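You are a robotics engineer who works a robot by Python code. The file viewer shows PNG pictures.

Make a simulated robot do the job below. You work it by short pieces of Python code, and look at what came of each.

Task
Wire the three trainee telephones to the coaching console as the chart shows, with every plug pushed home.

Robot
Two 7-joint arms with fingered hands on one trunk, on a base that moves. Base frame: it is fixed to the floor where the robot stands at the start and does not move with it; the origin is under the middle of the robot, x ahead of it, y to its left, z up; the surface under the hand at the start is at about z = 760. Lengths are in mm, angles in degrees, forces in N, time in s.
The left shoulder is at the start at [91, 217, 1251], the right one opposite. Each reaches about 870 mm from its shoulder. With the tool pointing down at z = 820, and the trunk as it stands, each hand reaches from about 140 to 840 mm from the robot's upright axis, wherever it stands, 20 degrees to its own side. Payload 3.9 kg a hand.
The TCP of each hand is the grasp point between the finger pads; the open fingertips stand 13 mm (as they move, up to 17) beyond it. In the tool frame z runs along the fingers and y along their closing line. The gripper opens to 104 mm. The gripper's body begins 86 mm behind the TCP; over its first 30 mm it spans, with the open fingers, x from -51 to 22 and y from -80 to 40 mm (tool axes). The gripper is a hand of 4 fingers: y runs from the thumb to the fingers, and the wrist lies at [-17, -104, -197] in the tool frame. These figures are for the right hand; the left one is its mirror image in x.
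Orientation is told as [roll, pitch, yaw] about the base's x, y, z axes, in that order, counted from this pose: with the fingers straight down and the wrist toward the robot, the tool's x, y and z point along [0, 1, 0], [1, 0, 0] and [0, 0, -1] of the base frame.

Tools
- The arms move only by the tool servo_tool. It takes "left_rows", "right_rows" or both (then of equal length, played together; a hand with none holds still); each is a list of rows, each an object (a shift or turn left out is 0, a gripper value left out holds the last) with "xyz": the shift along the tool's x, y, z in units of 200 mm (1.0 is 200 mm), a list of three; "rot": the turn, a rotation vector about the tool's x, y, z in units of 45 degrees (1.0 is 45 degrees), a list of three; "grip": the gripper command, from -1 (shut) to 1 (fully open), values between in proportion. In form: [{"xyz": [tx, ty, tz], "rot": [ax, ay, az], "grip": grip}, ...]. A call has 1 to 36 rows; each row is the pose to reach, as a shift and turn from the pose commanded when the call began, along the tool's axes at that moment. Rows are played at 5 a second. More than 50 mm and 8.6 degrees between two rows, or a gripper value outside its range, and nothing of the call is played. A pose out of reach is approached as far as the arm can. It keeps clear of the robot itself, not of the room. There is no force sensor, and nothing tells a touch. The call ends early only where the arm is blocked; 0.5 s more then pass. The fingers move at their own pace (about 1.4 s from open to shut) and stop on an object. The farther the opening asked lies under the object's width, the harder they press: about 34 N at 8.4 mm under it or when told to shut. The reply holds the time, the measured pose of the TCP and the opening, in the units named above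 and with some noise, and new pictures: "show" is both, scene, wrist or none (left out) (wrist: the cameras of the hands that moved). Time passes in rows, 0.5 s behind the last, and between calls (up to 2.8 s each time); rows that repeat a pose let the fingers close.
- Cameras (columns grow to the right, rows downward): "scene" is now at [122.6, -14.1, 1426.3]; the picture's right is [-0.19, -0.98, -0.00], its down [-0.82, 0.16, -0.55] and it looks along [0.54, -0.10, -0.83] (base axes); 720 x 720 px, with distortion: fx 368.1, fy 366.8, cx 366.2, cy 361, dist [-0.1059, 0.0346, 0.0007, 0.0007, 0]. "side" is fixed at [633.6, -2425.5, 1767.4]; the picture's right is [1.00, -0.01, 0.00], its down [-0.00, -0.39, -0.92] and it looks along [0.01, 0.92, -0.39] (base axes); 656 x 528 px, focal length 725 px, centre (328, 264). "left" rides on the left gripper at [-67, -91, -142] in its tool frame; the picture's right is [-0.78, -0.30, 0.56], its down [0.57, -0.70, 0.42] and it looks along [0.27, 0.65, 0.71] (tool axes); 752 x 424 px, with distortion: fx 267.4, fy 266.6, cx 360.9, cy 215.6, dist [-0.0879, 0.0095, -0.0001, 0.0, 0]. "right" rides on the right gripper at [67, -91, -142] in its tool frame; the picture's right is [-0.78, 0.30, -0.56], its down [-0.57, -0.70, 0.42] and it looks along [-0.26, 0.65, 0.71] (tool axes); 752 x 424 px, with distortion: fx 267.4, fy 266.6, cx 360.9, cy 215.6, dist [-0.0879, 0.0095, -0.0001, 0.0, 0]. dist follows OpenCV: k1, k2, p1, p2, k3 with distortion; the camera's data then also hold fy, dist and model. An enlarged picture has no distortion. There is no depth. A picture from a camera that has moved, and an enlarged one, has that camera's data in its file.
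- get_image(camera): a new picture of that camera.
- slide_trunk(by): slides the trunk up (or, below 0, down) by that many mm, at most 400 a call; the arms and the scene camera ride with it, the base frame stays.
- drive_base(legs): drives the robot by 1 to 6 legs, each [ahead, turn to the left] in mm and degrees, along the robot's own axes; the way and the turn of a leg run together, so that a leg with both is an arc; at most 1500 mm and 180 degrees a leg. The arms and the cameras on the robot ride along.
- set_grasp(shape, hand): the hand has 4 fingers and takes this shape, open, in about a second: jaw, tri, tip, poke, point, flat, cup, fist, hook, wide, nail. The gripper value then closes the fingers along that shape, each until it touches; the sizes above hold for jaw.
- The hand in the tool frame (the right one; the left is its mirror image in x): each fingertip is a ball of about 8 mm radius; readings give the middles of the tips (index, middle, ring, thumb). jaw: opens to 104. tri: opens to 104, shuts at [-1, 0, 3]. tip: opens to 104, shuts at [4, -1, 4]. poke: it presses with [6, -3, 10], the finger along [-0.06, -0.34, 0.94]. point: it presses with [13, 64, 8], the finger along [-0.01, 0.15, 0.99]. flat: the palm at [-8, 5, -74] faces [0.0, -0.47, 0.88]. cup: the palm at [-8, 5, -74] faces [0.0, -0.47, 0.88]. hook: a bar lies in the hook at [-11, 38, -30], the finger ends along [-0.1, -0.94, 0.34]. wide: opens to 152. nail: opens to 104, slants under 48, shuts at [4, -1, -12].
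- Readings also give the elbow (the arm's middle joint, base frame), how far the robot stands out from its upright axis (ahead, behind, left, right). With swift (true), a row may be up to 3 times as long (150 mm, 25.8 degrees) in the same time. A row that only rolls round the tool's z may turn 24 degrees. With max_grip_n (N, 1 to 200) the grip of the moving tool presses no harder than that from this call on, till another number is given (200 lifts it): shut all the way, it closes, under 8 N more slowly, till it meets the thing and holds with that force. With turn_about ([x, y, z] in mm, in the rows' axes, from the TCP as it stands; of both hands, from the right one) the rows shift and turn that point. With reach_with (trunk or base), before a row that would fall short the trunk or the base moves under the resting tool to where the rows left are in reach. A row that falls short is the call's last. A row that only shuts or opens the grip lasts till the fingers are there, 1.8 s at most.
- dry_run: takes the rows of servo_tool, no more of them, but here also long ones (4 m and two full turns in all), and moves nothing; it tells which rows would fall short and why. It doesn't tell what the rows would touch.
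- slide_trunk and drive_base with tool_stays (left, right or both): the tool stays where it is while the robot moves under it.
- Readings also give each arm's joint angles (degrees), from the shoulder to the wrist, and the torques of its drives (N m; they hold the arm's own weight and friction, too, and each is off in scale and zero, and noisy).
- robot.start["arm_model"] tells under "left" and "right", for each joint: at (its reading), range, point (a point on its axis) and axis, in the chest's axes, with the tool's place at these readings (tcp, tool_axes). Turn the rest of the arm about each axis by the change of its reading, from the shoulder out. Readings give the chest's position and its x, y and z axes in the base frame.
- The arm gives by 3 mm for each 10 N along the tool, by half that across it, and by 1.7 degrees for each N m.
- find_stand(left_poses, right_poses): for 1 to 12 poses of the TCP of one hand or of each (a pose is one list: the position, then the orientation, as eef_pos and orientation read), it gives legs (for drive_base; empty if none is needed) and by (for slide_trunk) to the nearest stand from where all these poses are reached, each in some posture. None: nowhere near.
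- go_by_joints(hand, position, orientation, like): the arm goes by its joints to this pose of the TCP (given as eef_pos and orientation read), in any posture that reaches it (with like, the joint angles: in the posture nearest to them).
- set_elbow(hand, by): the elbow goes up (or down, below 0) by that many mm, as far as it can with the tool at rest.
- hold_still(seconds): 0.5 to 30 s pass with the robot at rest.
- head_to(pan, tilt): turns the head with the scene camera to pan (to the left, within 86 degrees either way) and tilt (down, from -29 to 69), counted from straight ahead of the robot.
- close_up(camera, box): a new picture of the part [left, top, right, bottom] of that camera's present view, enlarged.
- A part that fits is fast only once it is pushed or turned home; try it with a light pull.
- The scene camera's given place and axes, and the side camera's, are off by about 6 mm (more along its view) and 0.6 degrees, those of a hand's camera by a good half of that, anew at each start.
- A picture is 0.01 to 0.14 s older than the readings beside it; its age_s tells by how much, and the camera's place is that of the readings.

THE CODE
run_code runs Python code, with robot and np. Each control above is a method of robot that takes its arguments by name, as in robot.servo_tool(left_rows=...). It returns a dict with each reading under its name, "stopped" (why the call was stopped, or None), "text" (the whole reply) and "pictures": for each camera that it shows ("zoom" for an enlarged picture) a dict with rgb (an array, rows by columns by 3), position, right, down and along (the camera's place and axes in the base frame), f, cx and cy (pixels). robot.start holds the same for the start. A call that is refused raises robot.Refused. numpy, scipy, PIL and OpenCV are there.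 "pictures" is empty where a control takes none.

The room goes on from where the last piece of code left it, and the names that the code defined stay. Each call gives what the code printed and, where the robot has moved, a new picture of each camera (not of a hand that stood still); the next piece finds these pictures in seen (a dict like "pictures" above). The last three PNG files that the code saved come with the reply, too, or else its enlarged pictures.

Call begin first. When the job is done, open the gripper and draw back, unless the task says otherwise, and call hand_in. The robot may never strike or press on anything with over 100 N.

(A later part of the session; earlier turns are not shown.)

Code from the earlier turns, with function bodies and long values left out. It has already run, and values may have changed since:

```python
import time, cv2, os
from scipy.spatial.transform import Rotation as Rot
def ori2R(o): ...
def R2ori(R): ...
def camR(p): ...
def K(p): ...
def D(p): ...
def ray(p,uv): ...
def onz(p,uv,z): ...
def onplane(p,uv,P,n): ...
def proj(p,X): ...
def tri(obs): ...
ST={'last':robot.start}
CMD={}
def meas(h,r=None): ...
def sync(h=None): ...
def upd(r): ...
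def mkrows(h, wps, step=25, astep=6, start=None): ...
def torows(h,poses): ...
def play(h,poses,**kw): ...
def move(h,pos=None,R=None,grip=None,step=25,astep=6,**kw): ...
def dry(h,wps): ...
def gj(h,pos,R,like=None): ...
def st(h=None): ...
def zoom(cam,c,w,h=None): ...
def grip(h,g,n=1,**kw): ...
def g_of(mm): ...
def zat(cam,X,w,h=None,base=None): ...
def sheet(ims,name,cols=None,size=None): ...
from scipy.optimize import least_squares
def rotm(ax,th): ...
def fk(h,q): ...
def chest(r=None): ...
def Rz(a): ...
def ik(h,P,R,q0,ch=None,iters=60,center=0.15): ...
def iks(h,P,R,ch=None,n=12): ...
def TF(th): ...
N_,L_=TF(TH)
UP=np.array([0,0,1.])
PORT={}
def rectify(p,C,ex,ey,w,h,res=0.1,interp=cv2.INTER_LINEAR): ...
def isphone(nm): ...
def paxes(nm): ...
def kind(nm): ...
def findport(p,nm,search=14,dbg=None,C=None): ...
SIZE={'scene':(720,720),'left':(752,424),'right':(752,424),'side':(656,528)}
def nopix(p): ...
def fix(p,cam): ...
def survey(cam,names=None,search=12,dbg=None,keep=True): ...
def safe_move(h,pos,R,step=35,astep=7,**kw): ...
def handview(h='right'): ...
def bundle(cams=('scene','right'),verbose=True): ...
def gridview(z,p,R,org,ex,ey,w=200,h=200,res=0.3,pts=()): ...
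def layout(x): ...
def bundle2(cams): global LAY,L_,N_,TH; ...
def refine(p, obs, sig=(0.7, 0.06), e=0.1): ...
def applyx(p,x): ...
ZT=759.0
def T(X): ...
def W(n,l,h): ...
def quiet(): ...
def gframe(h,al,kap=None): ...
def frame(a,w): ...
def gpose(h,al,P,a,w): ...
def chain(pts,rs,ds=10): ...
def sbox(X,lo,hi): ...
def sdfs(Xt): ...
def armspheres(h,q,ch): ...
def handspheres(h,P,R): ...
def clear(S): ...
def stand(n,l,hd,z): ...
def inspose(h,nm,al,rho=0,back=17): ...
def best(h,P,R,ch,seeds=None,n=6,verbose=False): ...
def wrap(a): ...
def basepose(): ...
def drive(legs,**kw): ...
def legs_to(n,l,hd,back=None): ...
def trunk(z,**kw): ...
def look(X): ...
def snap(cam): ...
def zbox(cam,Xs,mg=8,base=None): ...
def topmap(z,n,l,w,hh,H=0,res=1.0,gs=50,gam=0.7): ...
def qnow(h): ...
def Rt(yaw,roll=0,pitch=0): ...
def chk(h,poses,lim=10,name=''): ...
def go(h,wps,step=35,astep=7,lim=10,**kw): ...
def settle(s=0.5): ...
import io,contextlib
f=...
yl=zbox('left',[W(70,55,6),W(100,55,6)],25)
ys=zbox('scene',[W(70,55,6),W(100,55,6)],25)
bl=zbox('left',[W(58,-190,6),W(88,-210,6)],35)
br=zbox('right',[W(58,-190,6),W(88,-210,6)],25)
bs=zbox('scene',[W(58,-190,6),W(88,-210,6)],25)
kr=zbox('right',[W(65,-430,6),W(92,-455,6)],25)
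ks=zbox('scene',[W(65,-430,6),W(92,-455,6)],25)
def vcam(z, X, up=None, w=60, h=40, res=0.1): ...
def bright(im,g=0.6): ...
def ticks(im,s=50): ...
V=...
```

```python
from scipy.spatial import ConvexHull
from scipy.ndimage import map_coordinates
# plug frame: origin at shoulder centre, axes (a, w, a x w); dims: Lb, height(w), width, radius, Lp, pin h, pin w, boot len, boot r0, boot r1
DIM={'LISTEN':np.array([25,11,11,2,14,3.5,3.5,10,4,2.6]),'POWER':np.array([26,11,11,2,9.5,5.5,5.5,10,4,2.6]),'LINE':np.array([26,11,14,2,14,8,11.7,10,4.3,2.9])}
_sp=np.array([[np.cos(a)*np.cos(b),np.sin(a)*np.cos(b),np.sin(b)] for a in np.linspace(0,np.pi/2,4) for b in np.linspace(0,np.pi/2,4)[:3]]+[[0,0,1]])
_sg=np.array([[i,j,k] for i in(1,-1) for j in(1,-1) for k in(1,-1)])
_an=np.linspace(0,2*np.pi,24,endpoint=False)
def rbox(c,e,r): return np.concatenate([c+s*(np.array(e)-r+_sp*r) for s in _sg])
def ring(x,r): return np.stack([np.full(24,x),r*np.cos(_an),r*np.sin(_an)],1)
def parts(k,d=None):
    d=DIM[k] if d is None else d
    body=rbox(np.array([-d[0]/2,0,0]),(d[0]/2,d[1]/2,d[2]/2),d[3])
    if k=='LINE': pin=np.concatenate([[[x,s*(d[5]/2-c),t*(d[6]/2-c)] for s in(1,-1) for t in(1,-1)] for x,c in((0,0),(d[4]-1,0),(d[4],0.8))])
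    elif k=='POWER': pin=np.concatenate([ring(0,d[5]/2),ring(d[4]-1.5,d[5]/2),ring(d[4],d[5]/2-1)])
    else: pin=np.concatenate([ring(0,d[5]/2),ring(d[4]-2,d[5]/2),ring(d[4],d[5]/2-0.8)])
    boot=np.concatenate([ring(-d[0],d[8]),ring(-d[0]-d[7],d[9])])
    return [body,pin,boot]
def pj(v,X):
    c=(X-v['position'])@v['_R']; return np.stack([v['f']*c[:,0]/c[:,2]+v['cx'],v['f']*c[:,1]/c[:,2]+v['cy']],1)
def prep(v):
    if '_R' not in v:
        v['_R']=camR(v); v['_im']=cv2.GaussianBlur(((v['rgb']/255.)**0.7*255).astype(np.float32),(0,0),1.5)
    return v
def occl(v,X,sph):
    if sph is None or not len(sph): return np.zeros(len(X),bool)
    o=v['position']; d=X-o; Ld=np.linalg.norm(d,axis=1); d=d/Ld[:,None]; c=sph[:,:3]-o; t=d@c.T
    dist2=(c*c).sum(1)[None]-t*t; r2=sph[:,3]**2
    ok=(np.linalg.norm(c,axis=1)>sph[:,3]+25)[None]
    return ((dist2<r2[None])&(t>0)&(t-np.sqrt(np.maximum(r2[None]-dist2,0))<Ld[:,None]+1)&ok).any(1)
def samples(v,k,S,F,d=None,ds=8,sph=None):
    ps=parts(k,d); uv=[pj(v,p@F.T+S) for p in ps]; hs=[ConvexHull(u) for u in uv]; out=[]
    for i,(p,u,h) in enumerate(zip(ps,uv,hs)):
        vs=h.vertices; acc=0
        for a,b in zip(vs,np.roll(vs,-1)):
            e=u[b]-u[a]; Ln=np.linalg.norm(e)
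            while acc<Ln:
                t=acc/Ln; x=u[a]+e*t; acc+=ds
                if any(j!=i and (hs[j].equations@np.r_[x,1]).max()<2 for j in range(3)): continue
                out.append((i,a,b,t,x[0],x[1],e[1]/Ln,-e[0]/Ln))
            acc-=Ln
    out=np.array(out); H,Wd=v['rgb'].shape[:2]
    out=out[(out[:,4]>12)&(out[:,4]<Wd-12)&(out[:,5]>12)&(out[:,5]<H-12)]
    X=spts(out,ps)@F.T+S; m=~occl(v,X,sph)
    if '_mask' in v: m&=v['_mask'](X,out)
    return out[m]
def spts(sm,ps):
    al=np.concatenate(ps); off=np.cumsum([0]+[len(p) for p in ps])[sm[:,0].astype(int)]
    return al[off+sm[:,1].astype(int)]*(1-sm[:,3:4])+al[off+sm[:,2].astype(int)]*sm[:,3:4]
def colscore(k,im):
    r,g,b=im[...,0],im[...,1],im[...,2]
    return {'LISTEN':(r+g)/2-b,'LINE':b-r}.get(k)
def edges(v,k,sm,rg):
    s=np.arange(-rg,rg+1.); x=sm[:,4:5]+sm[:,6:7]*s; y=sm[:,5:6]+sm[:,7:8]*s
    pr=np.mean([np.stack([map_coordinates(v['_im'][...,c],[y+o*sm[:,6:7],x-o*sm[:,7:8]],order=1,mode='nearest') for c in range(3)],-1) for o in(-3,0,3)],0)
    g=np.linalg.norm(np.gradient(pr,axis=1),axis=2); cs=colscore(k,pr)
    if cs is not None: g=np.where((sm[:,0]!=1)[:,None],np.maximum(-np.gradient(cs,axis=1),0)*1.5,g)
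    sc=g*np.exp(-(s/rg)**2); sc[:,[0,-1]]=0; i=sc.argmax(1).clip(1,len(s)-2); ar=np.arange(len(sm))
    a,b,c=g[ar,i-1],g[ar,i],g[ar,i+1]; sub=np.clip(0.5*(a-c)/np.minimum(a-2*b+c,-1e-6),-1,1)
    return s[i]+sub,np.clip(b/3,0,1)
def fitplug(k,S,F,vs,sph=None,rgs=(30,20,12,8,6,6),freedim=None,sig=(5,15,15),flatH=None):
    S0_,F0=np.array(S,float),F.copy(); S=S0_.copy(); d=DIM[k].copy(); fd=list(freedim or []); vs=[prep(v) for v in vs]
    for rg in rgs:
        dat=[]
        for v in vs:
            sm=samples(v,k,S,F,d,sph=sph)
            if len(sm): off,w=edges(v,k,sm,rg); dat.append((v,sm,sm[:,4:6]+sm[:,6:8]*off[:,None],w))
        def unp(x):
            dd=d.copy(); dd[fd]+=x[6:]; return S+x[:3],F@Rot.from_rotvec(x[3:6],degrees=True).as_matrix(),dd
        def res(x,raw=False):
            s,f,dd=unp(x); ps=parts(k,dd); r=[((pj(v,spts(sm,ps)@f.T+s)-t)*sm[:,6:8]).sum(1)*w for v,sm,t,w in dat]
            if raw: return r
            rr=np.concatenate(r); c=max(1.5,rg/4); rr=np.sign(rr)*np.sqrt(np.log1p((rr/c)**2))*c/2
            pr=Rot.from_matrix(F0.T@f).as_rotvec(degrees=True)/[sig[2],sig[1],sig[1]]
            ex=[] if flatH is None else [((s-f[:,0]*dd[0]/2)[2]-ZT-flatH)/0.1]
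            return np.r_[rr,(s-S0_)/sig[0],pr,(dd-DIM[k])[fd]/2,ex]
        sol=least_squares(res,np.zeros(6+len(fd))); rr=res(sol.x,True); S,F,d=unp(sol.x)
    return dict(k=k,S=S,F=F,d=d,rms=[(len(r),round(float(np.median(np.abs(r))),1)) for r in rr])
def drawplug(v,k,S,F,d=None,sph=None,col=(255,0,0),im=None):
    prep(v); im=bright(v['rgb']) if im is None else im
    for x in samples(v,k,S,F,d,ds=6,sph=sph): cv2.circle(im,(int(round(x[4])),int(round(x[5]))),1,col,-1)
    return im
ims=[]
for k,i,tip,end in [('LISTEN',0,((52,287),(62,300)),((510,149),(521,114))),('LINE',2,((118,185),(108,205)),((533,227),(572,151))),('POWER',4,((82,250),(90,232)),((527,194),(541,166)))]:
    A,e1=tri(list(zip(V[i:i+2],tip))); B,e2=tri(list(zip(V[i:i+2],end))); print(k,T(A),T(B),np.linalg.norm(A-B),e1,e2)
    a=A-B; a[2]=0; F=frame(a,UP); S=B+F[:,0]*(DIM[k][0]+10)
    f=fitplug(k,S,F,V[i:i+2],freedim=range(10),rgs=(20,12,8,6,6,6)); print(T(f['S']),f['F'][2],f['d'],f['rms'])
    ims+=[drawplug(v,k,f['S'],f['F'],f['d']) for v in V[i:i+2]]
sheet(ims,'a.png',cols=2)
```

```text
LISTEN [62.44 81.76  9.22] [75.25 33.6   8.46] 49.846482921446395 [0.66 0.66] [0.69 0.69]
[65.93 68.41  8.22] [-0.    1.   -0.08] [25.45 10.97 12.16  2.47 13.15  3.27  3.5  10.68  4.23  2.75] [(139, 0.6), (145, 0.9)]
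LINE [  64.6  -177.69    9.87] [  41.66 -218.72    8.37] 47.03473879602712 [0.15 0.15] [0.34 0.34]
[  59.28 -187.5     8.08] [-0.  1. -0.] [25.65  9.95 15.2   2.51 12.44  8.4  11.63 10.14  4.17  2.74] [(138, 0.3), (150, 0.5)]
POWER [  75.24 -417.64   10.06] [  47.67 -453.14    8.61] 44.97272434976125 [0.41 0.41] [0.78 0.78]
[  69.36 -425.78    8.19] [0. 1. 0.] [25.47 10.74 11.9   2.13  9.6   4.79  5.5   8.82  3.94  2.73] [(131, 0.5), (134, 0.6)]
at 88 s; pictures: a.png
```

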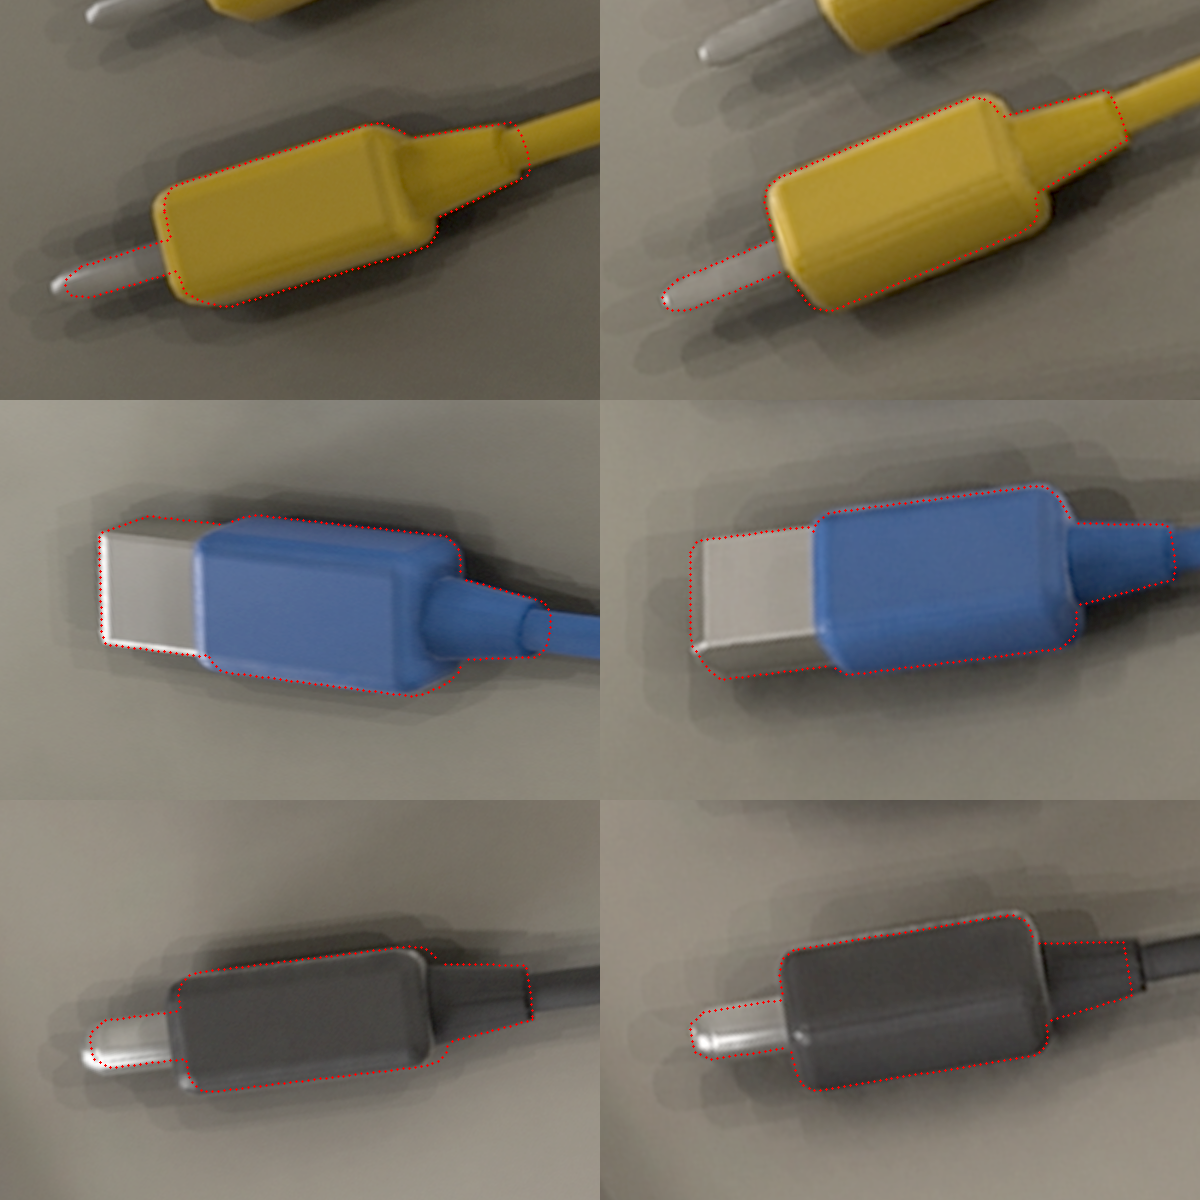

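```python
FREE=set(PORT)   # ports with no plug in them
def robot_spheres():
    S=[]
    for h in('left','right'):
        p,R=meas(h); S.append(handspheres(h,p,R)); S.append(armspheres(h,qnow(h),chest()))
        S.append(np.array([[*(p+R@np.array(t)),8.5] for t in ST['last'][h+'_fingertips']]))
        s=1 if h=='right' else -1; ft=np.array(ST['last'][h+'_fingertips'])
        S.append(np.array([[*(p+R@((ft[0]+[s*10,25.5,-9])/2)),8],[*(p+R@((ft[3]+[s*1,-25,-16])/2)),8.5]]))
    return np.concatenate(S)
class Cam:
    def __init__(s,cam,near=None,nmax=7,verbose=True,skip=()):
        s.cam=cam; s.base=snap(cam); s.x=np.zeros(6); s.n=0; s.found=[]
        if nmax==0: return
        b=s.base; Wd,Hd=SIZE[cam]; todo=[]; sph=robot_spheres()
        for nm in FREE:
            if nm in skip: continue
            d=PORT[nm]-b['position']; dn=d/np.linalg.norm(d); u=proj(b,PORT[nm])
            if dn@b['along']>0.55 and -dn@paxes(nm)[2]>0.16 and 20<u[0]<Wd-20 and 20<u[1]<Hd-20 and not occl(b,PORT[nm][None],sph)[0]: todo.append((nm,u))
        if near is not None: todo.sort(key=lambda t:np.linalg.norm(PORT[t[0]]-near))
        todo=todo[:nmax]; ob=[]
        while todo:
            grp=[t for t in todo if np.all(np.abs(t[1]-todo[0][1])<[90,90*Hd/Wd])]; dist=min(np.linalg.norm(PORT[t[0]]-b['position']) for t in grp)
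            z=zbox(cam,[PORT[t[0]] for t in grp],b['f']*18/dist,b)
            for nm,u in grp:
                f=findport(z,nm,7)
                if f is not None: ob.append((z,f[0],PORT[nm])); s.found.append(nm)
            todo=[t for t in todo if all(t[0]!=g[0] for g in grp)]
        if ob: s.x,m=refine(b,ob); s.n=len(ob)
        if verbose: print(cam,'located on',s.found,s.x[:3].round(1),'maxres',round(m,2) if ob else None)
    def view(s,X,up=None,w=70,h=50,res=0.1):
        dist=np.linalg.norm(X-s.base['position']); d=(X-s.base['position'])/dist; dn=np.cross(d,np.cross(d,UP if up is None else up)); dn/=np.linalg.norm(dn); rt=np.cross(dn,d)
        z=applyx(zbox(s.cam,[X+rt*w/2*i+dn*h/2*j for i in(1,-1) for j in(1,-1)],2,s.base),s.x); v=vcam(z,X,up,w,h,res); v['cam']=s.cam; return v
t0=time.time()
cs=Cam('scene',W(60,-100,0),12); cl=Cam('left',W(60,0,0),12); cr=Cam('right',W(60,-200,0),12)
ims=[]
for k,S,a,cams in [('LISTEN',W(65.9,68.4,8.2),L_*48-N_*13,(cs,cl,cr)),('LINE',W(59.3,-187.5,8),N_*23+L_*41,(cs,cl,cr)),('POWER',W(69.4,-425.8,8.2),N_*27.5+L_*35.5,(cs,cr))]:
    F=frame(a,UP); vs=[c.view(S-F[:,0]*11,F[:,2],60,36) for c in cams]
    f=fitplug(k,S,F,vs,freedim=range(10),rgs=(20,12,8,6,6,6)); print(T(f['S']),f['F'][2],f['d'],f['rms'])
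    ims+=[drawplug(v,k,f['S'],f['F'],f['d']) for v in vs]
sheet(ims,'a.png',cols=3,size=300); print(time.time()-t0)
```

```text
scene located on ['LISTEN2', 'LISTEN1', 'LISTEN3', 'POWER3', 'POWER2', 'POWER1', 'CLINE', 'LINE3', 'CPOWER', 'BLISTEN', 'BPOWER', 'LINE2'] [ 0.  -0.4  0.4] maxres 0.04
left located on ['POWER2', 'POWER1', 'POWER3', 'LINE3', 'LINE2', 'LINE1', 'BPOWER', 'BLISTEN', 'BLINE', 'CLINE', 'ALISTEN', 'APOWER'] [ 0.9 -0.3 -0.7] maxres 0.08
right located on ['CPOWER', 'CLINE', 'CLISTEN', 'BLISTEN', 'BPOWER', 'BLINE'] [ 0.6  0.4 -0.1] maxres 0.04
[66.15 68.4   8.49] [ 0.    1.   -0.08] [26.62 11.95 12.31  3.3  12.99  3.31  3.5   9.51  4.32  3.05] [(144, 1.0), (138, 0.8), (103, 1.8)]
[  59.89 -187.24    7.92] [ 0.    1.   -0.01] [26.25 10.92 15.09  2.9  11.52  8.37 11.68  9.72  4.26  2.77] [(148, 0.7), (144, 0.6), (135, 0.6)]
[  70.21 -425.37    7.87] [0.   1.   0.01] [26.1  11.54 12.    2.76  8.99  5.33  5.5   9.5   3.96  2.67] [(134, 0.5), (129, 0.6)]
32.14619994163513
at 88 s; pictures: a.png
```

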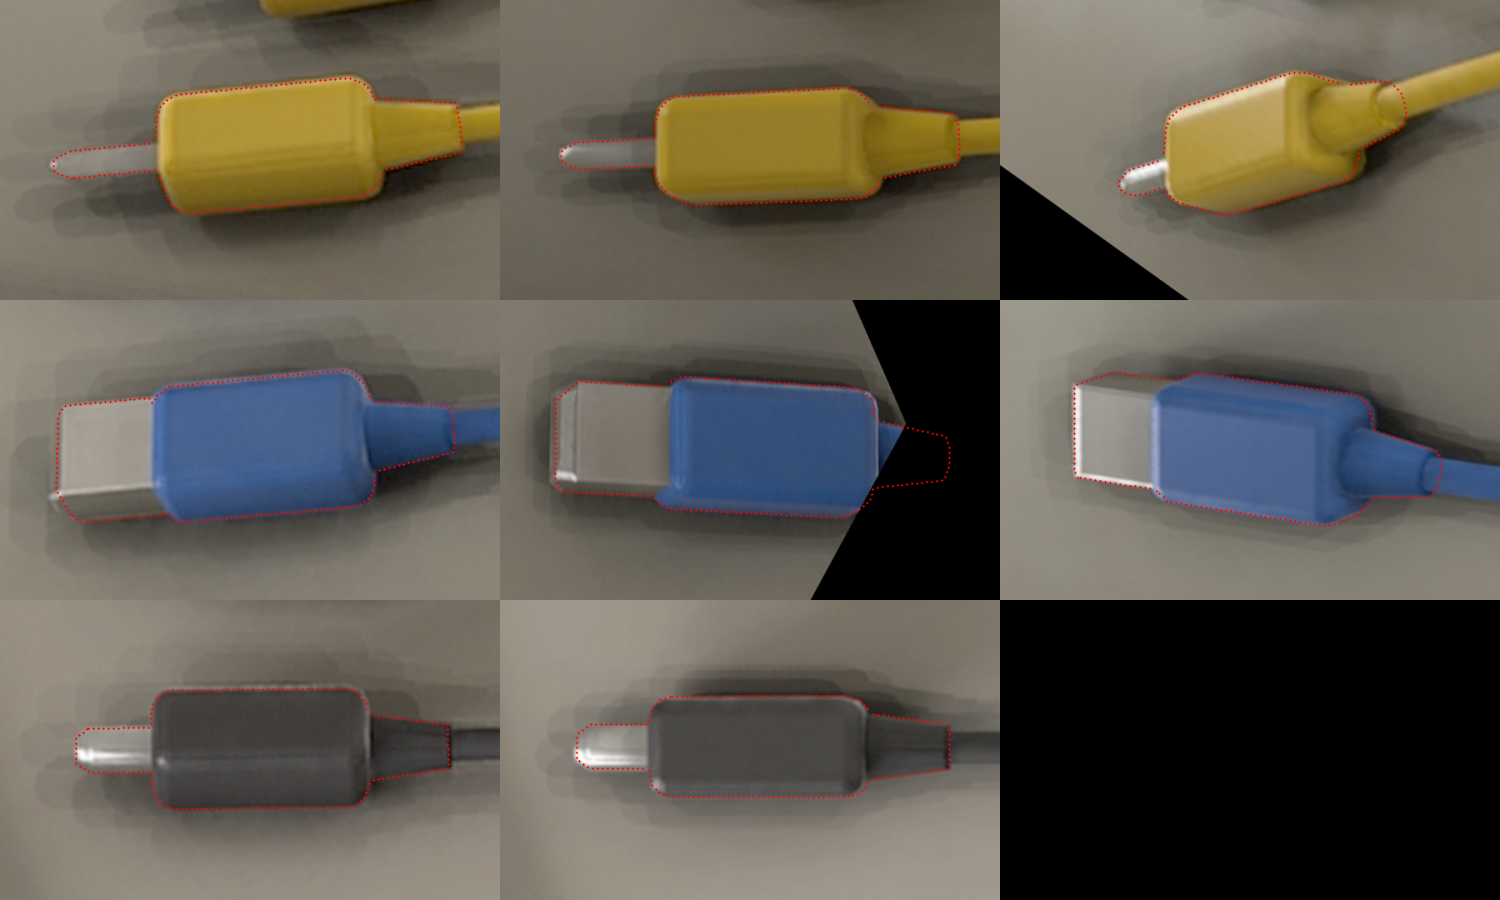

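```python
ZT=761.0
DIM={'LISTEN':np.array([26,11.8,12,2.7,13.5,3.5,3.5,10,4.2,2.8]),'POWER':np.array([26,11.8,12,2.7,9.2,5.5,5.5,9.8,4.1,2.7]),'LINE':np.array([26,11.3,15,2.7,11.8,8.2,11.7,10,4.2,2.8])}
def other(h): return 'left' if h=='right' else 'right'
def limb(h): 
    p,R=meas(h); return np.concatenate([handspheres(h,p,R),armspheres(h,qnow(h),chest())])
def sdist(A,B): return (np.linalg.norm(A[:,None,:3]-B[None,:,:3],axis=2)-A[:,3:4]-B[None,:,3]).min()
def chk(h,poses,lim=10,name=''):
    q=qnow(h); worst=(1e9,); B=limb(other(h)); wo=1e9
    for i,(P,R,_) in enumerate(poses):
        Hs=handspheres(h,P,R); c,k,_v=clear(Hs)
        if c<worst[0]: worst=(c,k,i,'hand')
        q,err,m,pts=ik(h,P,R,q,iters=10,center=0)
        As=armspheres(h,q,chest()); c,k,_v=clear(As); wo=min(wo,sdist(np.concatenate([Hs,As]),B))
        if c<worst[0]: worst=(c,k,i,'arm')
    if worst[0]<lim: print('CLEARANCE',name,worst,len(poses))
    if wo<15: print('OTHER ARM',wo)
    return worst[0]>=lim and wo>=15
go('left',[(W(-70,170,340),Rt(30))])
PL=dict(k='LISTEN',S=W(66.1,68.4,6),F=frame(L_*48-N_*13,UP))
def pickpose(h,pl,al,back=16.5,H=8.0):
    a=pl['F'][:,0].copy(); a[2]=0; a/=np.linalg.norm(a); P=pl['S']-a*back; P[2]=ZT+H
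    return gpose(h,al,P,a,UP)
P,R=pickpose('right',PL,57); print(R2ori(R),clear(handspheres('right',P,R))[2])
b=best('right',P,R,chest(),[qnow('right')],n=12,verbose=True)
P2_,R2_=inspose('right','LISTEN1',57); print(R2ori(R2_)); b=best('right',P2_,R2_,chest(),[qnow('right')],n=12,verbose=True)
print(qnow('right'))
quiet()
```

```text
[32.05  8.32 16.96] {'table': np.float64(7.032185874068887), 'console': np.float64(8.744671846987508), 'chart': np.float64(156.5924538599835), 'A': np.float64(134.90398265074327), 'B': np.float64(96.05092710734658), 'C': np.float64(147.44085355115172)}
  m 33 clr 77 console [ 22.  10. -58.  83.  -2. -52.  95.] [-162. -383.  208.]
  m 14 clr 91 console [  67.   24.  -93.   78. -150.   41.  -55.] [  -6. -360.  374.]
[-56.04 -12.87  96.28]
  m 28 clr 50 table [-27.   5. -43. 100. -80. -13.  13.] [-402. -424.  201.]
  m 40 clr 50 table [ 31.  37. -95. 104. -53. -63.  51.] [-110. -495.  261.]
  m 42 clr 46 table [  1.  29. -66. 102. -67. -41.  33.] [-249. -505.  203.]
  m 14 clr 46 table [ -37.   -9.  -31.  100. -109.    4.   28.] [-449. -364.  224.]
  m 10 clr 100 table [-21.  14. -37. 117. 154.  22. 149.] [-363. -465.  195.]
  m 10 clr 107 table [-41. -13. -42. 105. -27.  -8. -61.] [-464. -338.  239.]
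[  6.7 136.9 -30.4 129.1 115.  -12.6   9.8]
at 90 s; pictures: scene, left, side, n.png
```

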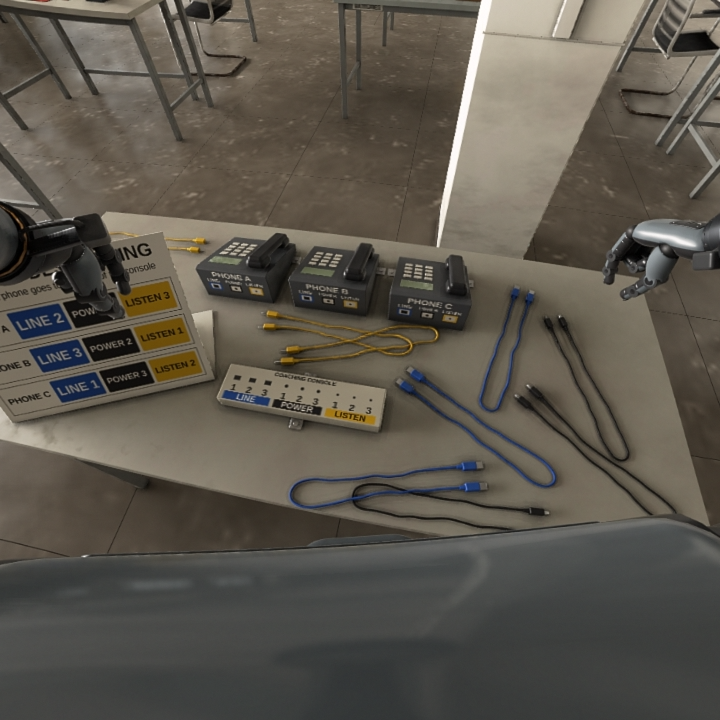

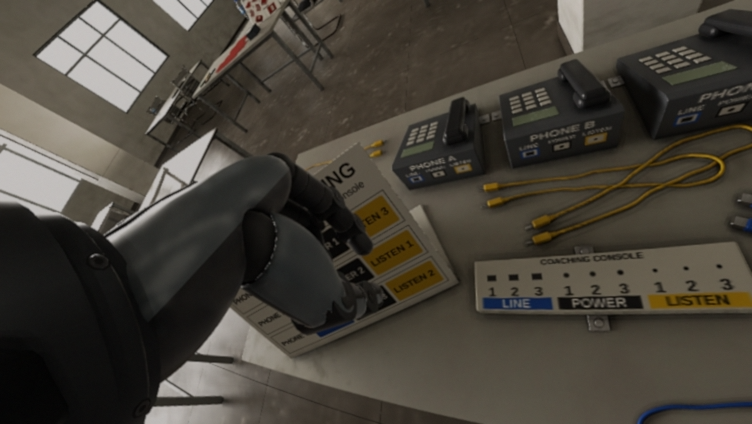

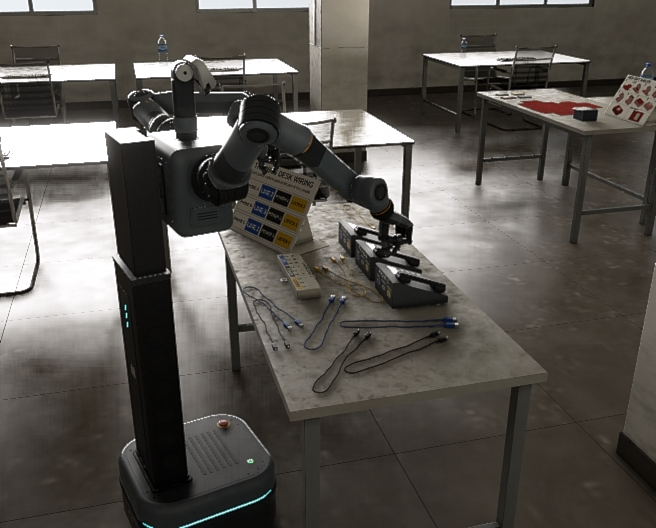

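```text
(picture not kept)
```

```python
P,R=pickpose('right',PL,57)
Pi=P+UP*220-L_*200
q,err,m,_=ik('right',Pi,R,[22,30,-58,100,0,-55,90]); print(q,err,m)
gj('right',Pi,R,like=q); st('right')
grip('right',g_of(20),2)
go('right',[(P+UP*120,R),(P+UP*35,R)]); settle(); st('right'); print(ST['last']['right_fingertips'])
cr=Cam('right',PL['S']); cl=Cam('left',PL['S'])
sph=robot_spheres()
vs=[c.view(PL['S']-PL['F'][:,0]*11,PL['F'][:,2],70,50) for c in (cr,cl)]
f=fitplug('LISTEN',PL['S'],PL['F'],vs,sph,rgs=(15,10,6,6)); print(T(f['S']),f['F'][2],f['rms'])
sheet([drawplug(v,'LISTEN',f['S'],f['F'],sph=sph) for v in vs],'a.png',size=400)
```

```text
[ 15.09  48.84 -34.42 138.25  29.43 -75.26  87.72] 3.55417863087722e-13 5.748195487203645
right [670.5, -275.5, 989.4] [32.0, 8.2, 16.7] gap 16.3 q [14.5, 47.7, -34.1, 138.3, 28.5, -76.1, 87.1] elb [560.4, -731.3, 1038.5]
t 94.1 base [211.3, -443.2, 28.7] chest [212.3, -441.9, 1231.4] head [-4.2, 58.5]
right [619.1, -83.9, 804.6] [32.0, 8.2, 16.8] gap 19.9 q [27.0, 15.2, -61.9, 89.7, 2.0, -57.0, 100.0] elb [533.1, -564.7, 986.5]
t 97.6 base [211.3, -443.2, 28.7] chest [212.4, -442.6, 1231.7] head [-4.2, 58.5]
[[7.7, 17.1, 3.4], [-11.7, -3.3, -46.6], [-30.0, -6.7, -53.8], [0.6, -18.9, 2.7]]
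right located on ['LINE3', 'LINE2', 'POWER1', 'LINE1', 'BLINE', 'ALISTEN', 'BLISTEN'] [-0.4 -1.5 -0.4] maxres 0.07
left located on ['LINE3', 'LINE2', 'POWER1', 'LINE1', 'POWER2', 'POWER3', 'LISTEN1'] [ 0.2  0.2 -0.3] maxres 0.03
[66.33 68.18  6.04] [0.01 1.   0.  ] [(79, 0.3), (96, 0.5)]
at 98 s; pictures: scene, right, side, a.png
```

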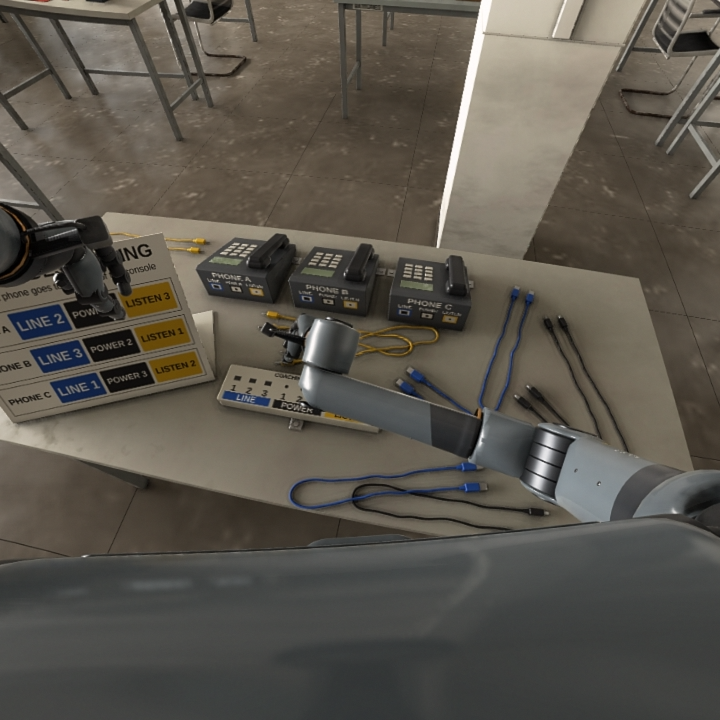

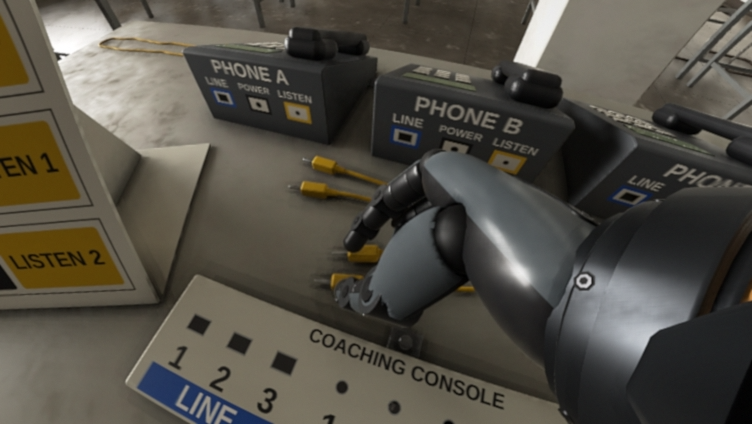

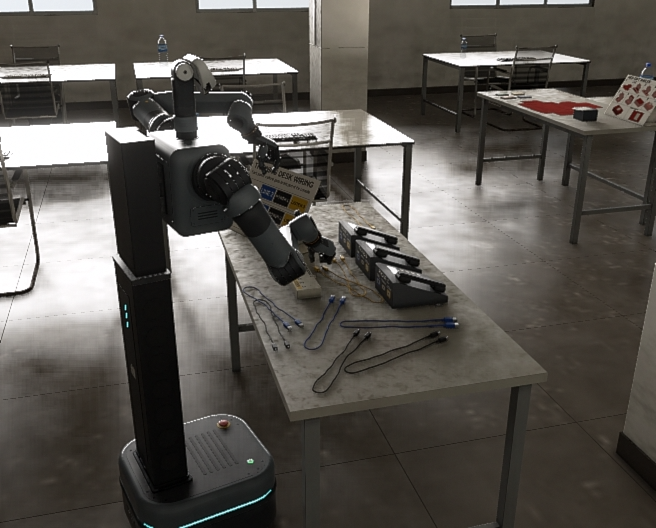

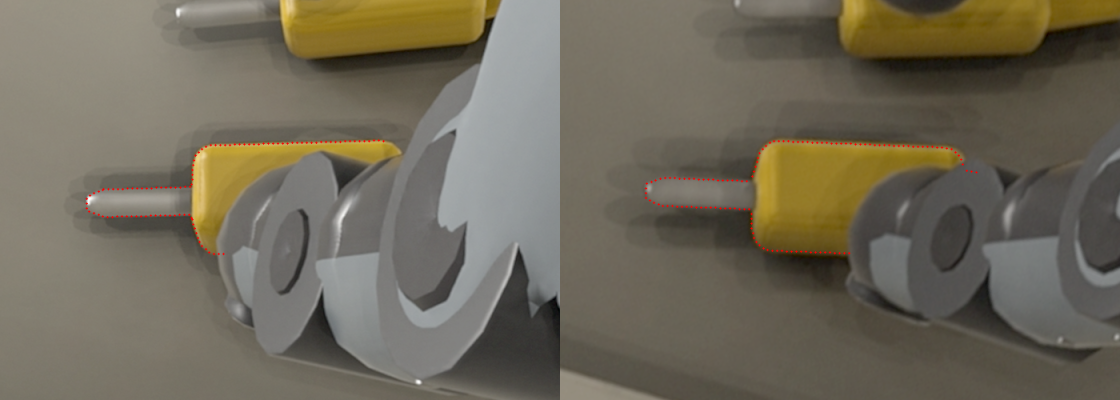

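```python
PL.update(S=f['S'],F=f['F'])
P,R=pickpose('right',PL,57,H=7.8)
grip('right',g_of(17),2)
move('right',P+UP*10,R,step=10); move('right',P,R,step=3); settle(); st('right'); print(P, ST['last']['right_fingertips'],ST['last']['right_joint torques'])
v0=Cam('right',nmax=0).view(PL['S']-PL['F'][:,0]*11,PL['F'][:,2],80,60)
grip('right',-1,3,max_grip_n=20); settle(); st('right'); print(ST['last']['right_fingertips'])
v1=Cam('right',nmax=0).view(PL['S']-PL['F'][:,0]*11,PL['F'][:,2],80,60)
v2=Cam('left',nmax=0).view(PL['S']-PL['F'][:,0]*11,PL['F'][:,2],80,60)
sheet([drawplug(v,'LISTEN',PL['S'],PL['F']) for v in (v0,v1,v2)],'a.png',size=400)
```

```text
right [620.8, -82.3, 770.0] [32.0, 8.1, 17.2] gap 18.0 q [26.8, 14.3, -63.8, 83.5, 0.4, -51.4, 101.7] elb [530.2, -561.8, 981.0]
t 101.3 base [211.3, -443.2, 28.7] chest [213.9, -441.8, 1231.4] head [-4.2, 58.5]
[620.05 -82.33 769.66] [[8.4, 13.9, 3.8], [-10.8, -3.1, -45.2], [-30.0, -6.7, -53.8], [-0.6, -18.0, 3.0]] [10.11, -2.95, 4.21, 6.19, -0.68, 0.36, -0.08]
right [619.5, -79.9, 771.7] [32.4, 8.3, 17.3] gap 6.0 q [26.8, 14.3, -63.7, 83.8, 0.8, -51.3, 101.5] elb [530.2, -561.8, 981.0]
t 103.5 base [211.3, -443.2, 28.7] chest [213.7, -441.4, 1231.4] head [-4.2, 58.5]
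[[6.6, 7.9, 3.9], [-12.0, -3.8, -57.1], [-30.0, -4.3, -63.9], [-2.2, -11.6, 1.7]]
at 103 s; pictures: scene, right, side, a.png
```

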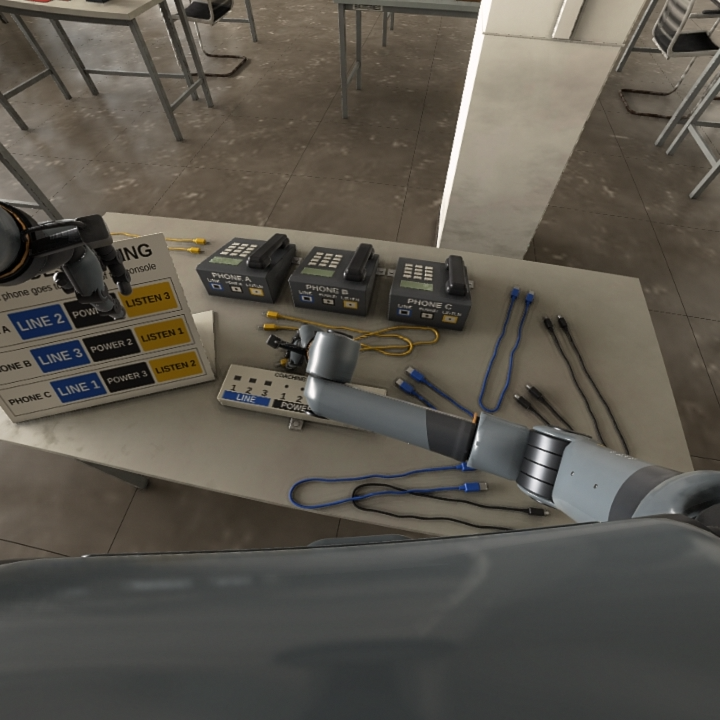

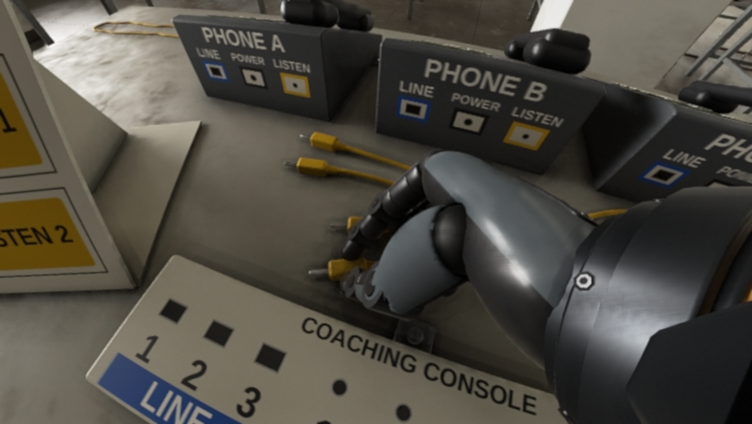

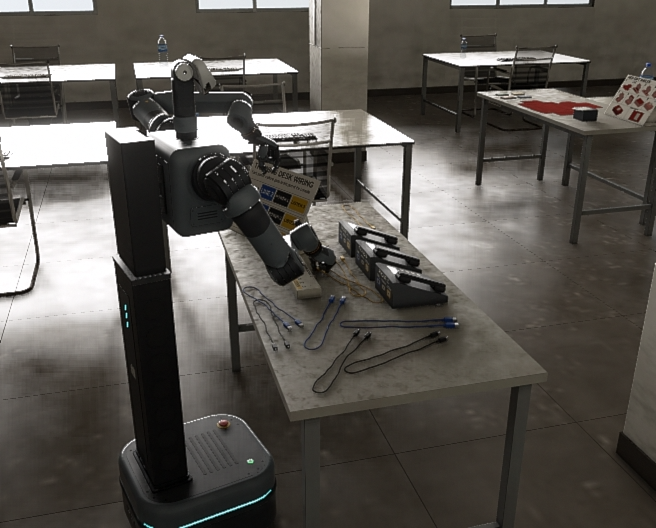

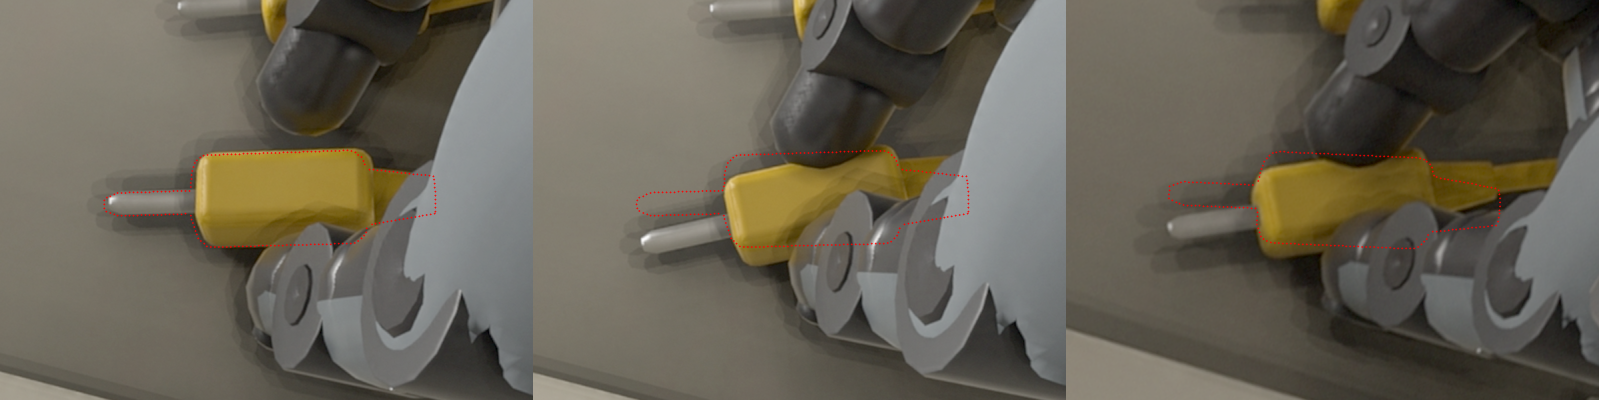

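```python
move('right',P+UP*6,R,step=2); settle(); st('right'); print(ST['last']['right_fingertips'])
move('right',P+UP*25,R,step=5); settle(); st('right'); print(ST['last']['right_fingertips'])
X=PL['S']-PL['F'][:,0]*11+UP*25
vs=[Cam(c,nmax=0).view(X,UP if c=='side' else PL['F'][:,2],80,60) for c in('right','left','side')]
sheet([bright(v['rgb']) for v in vs],'a.png',size=400)
```

```text
right [620.5, -82.8, 774.6] [32.0, 8.2, 17.3] gap 8.2 q [26.8, 14.6, -63.5, 84.6, 1.0, -52.0, 101.3] elb [530.3, -559.4, 979.1]
t 105.0 base [211.3, -443.2, 28.7] chest [213.5, -440.6, 1230.2] head [-4.2, 58.5]
[[7.2, 9.4, 3.9], [-11.2, -2.7, -57.7], [-29.6, -4.2, -65.1], [0.9, -13.0, 2.8]]
right [619.9, -81.9, 794.2] [32.0, 8.2, 17.3] gap 6.5 q [27.1, 15.3, -62.6, 88.0, 2.2, -54.9, 100.2] elb [532.5, -563.9, 985.0]
t 106.7 base [211.3, -443.2, 28.7] chest [213.5, -440.6, 1230.2] head [-4.2, 58.5]
[[7.2, 9.4, 3.9], [-11.2, -2.7, -57.7], [-29.6, -4.2, -65.1], [-0.2, -13.4, 3.6]]
at 107 s; pictures: scene, right, side, a.png
```

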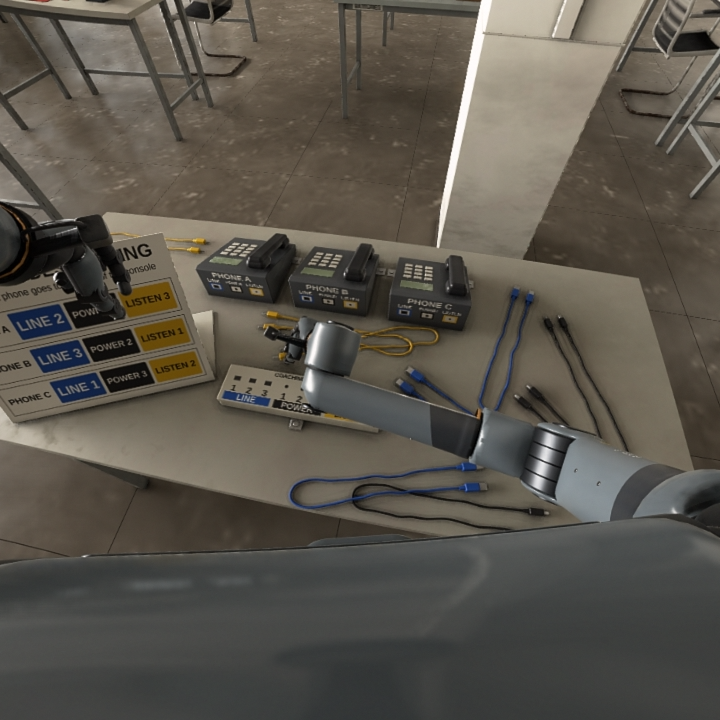

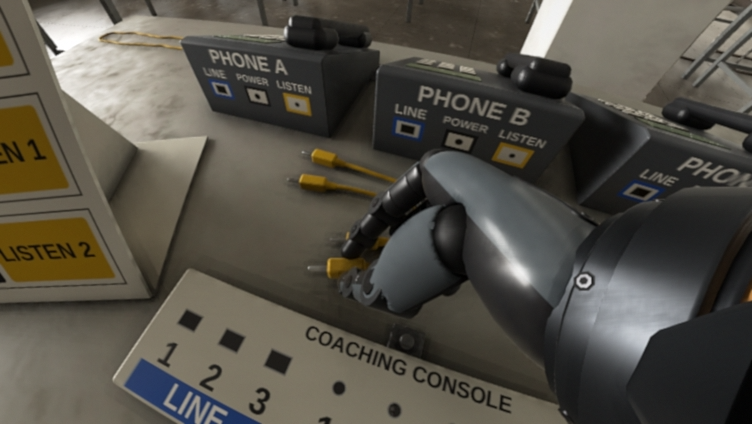

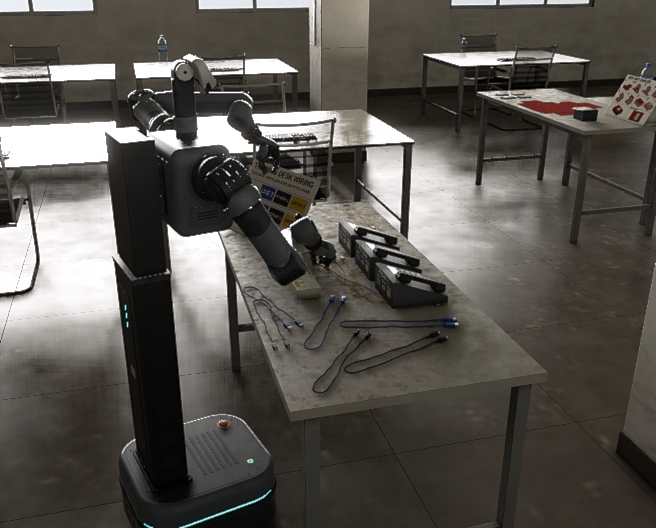

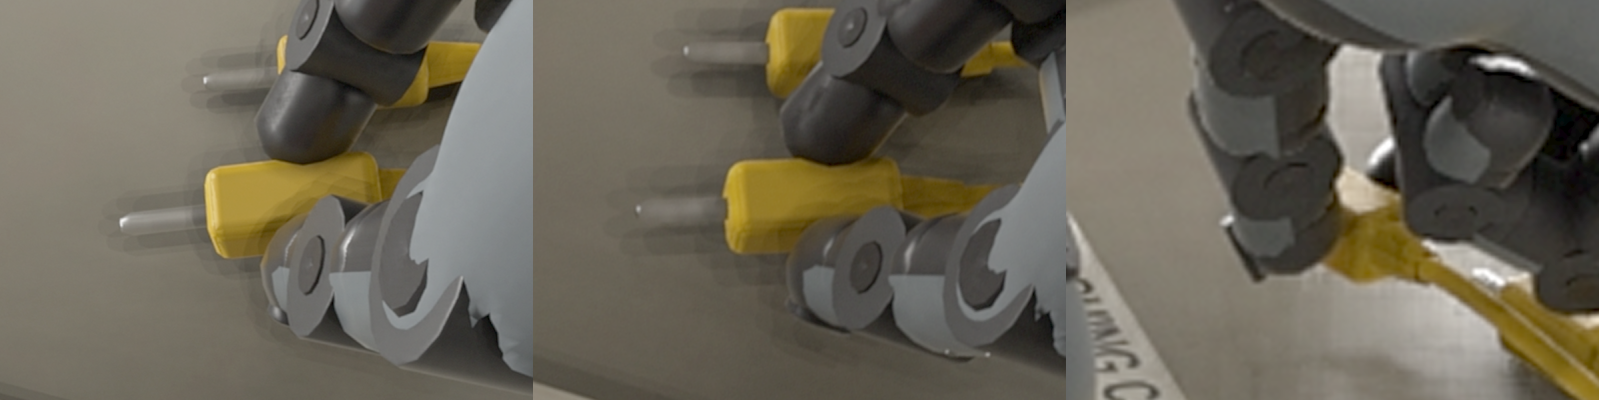

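```python
HELD={}
def plug_now(h):
    p,R=CMD[h]; g=HELD[h]; return p+R@g['S'],R@g['F']
def set_held(h,k,S,F):
    p,R=CMD[h]; HELD[h]=dict(k=k,S=R.T@(S-p),F=R.T@F)
def vup(c,X,F):
    d=X-c.base['position']; d/=np.linalg.norm(d); a=F[:,0]
    if abs(a[2])>0.7: return UP
    u=np.cross(d,a); return u*np.sign(u@UP+1e-3*(u@N_)) if np.linalg.norm(u)>0.4 else UP
def measure(h,cams,near=None,rgs=(25,15,10,6,6),sig=(3,10,10),nmax=5,ctr=-6,w=64,hh=52,extra=None,upd_=True,name='a.png',size=400):
    S,F=plug_now(h); k=HELD[h]['k']; X=S+F[:,0]*ctr; sph=robot_spheres()
    cs=[Cam(c,X if near is None else near,nmax) for c in cams]; vs=[c.view(X,vup(c,X,F),w,hh) for c in cs]
    if extra is not None:
        for v in vs: v['_mask']=extra
    f=fitplug(k,S,F,vs,sph,rgs=rgs,sig=sig); f['vs']=vs; f['sph']=sph
    print('shift in plug axes',(F.T@(f['S']-S)).round(2),'turn',Rot.from_matrix(F.T@f['F']).as_rotvec(degrees=True).round(1),f['rms'])
    if upd_: set_held(h,k,f['S'],f['F'])
    f['ims']=[drawplug(v,k,f['S'],f['F'],sph=sph) for v in vs]
    if name: sheet(f['ims'],name,size=size)
    return f
set_held('right','LISTEN',PL['S']+UP*25,PL['F'])
f=measure('right',('right','left','side'),rgs=(35,25,15,10,6,6))
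c,G=gframe('right',57); print('pinch in plug frame',HELD['right']['F'].T@(c-HELD['right']['S']))
```

```text
right located on ['LINE3', 'POWER1', 'LINE2', 'LINE1', 'BLINE'] [-1.1  0.1 -0.4] maxres 0.04
left located on ['LINE3', 'POWER1', 'LINE2', 'POWER2', 'LINE1'] [ 0.2  0.1 -0.4] maxres 0.03
side located on ['BLINE', 'BPOWER', 'ALISTEN', 'BLISTEN', 'LISTEN3'] [-0.3  0.   0. ] maxres 0.11
shift in plug axes [-0.75 -1.63 -1.82] turn [ 0.2  4.6 -1. ] [(82, 0.4), (95, 0.6), (27, 1.0)]
pinch in plug frame [-15.88   3.36   0.53]
at 107 s; pictures: a.png
```

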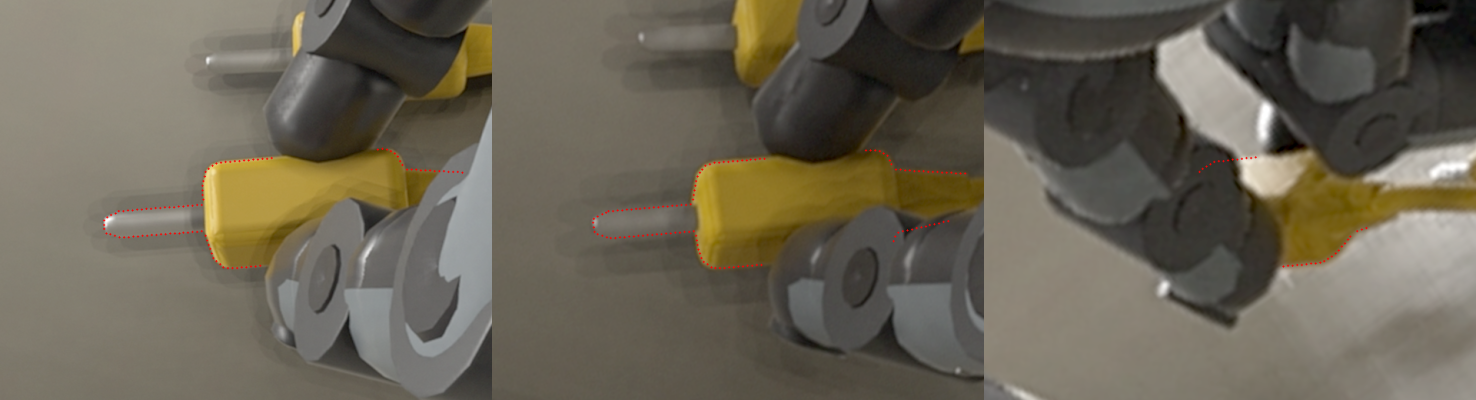

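```python
def tcp_for(h,S,F):
    g=HELD[h]; R=F@g['F'].T; return S-R@g['S'],R
def portframe(nm,rho=0):
    return frame(N_,rotm(N_,np.radians(rho))@UP) if isphone(nm) else frame(-UP,Rz(rho)@(-N_))
def target(nm,gap,rho=0):
    F=portframe(nm,rho); return PORT[nm]-F[:,0]*(DIM[kind(nm)][4]+gap),F
S,F=target('LISTEN1',15)
Pt,Rtg=tcp_for('right',S,F); p0,R0_=CMD['right']
print(clear(handspheres('right',Pt,Rtg))[2])
r=go('right',[(p0+UP*110,R0_),(Pt+UP*90,Rtg),(Pt,Rtg)],step=20,astep=6); settle(); st('right'); print(ST['last']['right_fingertips'])
quiet()
```

```text
{'table': np.float64(58.03185356280403), 'console': np.float64(38.81335252554413), 'chart': np.float64(242.717734211612), 'A': np.float64(284.83814159823635), 'B': np.float64(225.2568412042478), 'C': np.float64(235.0878189970293)}
right [575.9, -214.9, 843.8] [-55.3, -17.5, 96.0] gap 6.5 q [44.3, 38.7, -106.5, 109.5, -48.9, -71.9, 61.6] elb [625.7, -622.9, 1064.6]
t 114.3 base [211.3, -443.2, 28.7] chest [213.2, -440.1, 1230.3] head [-4.2, 58.5]
[[7.2, 9.4, 3.9], [-11.2, -2.7, -57.7], [-29.6, -4.2, -65.1], [-0.2, -13.4, 3.6]]
at 114 s; pictures: scene, right, side, n.png
```

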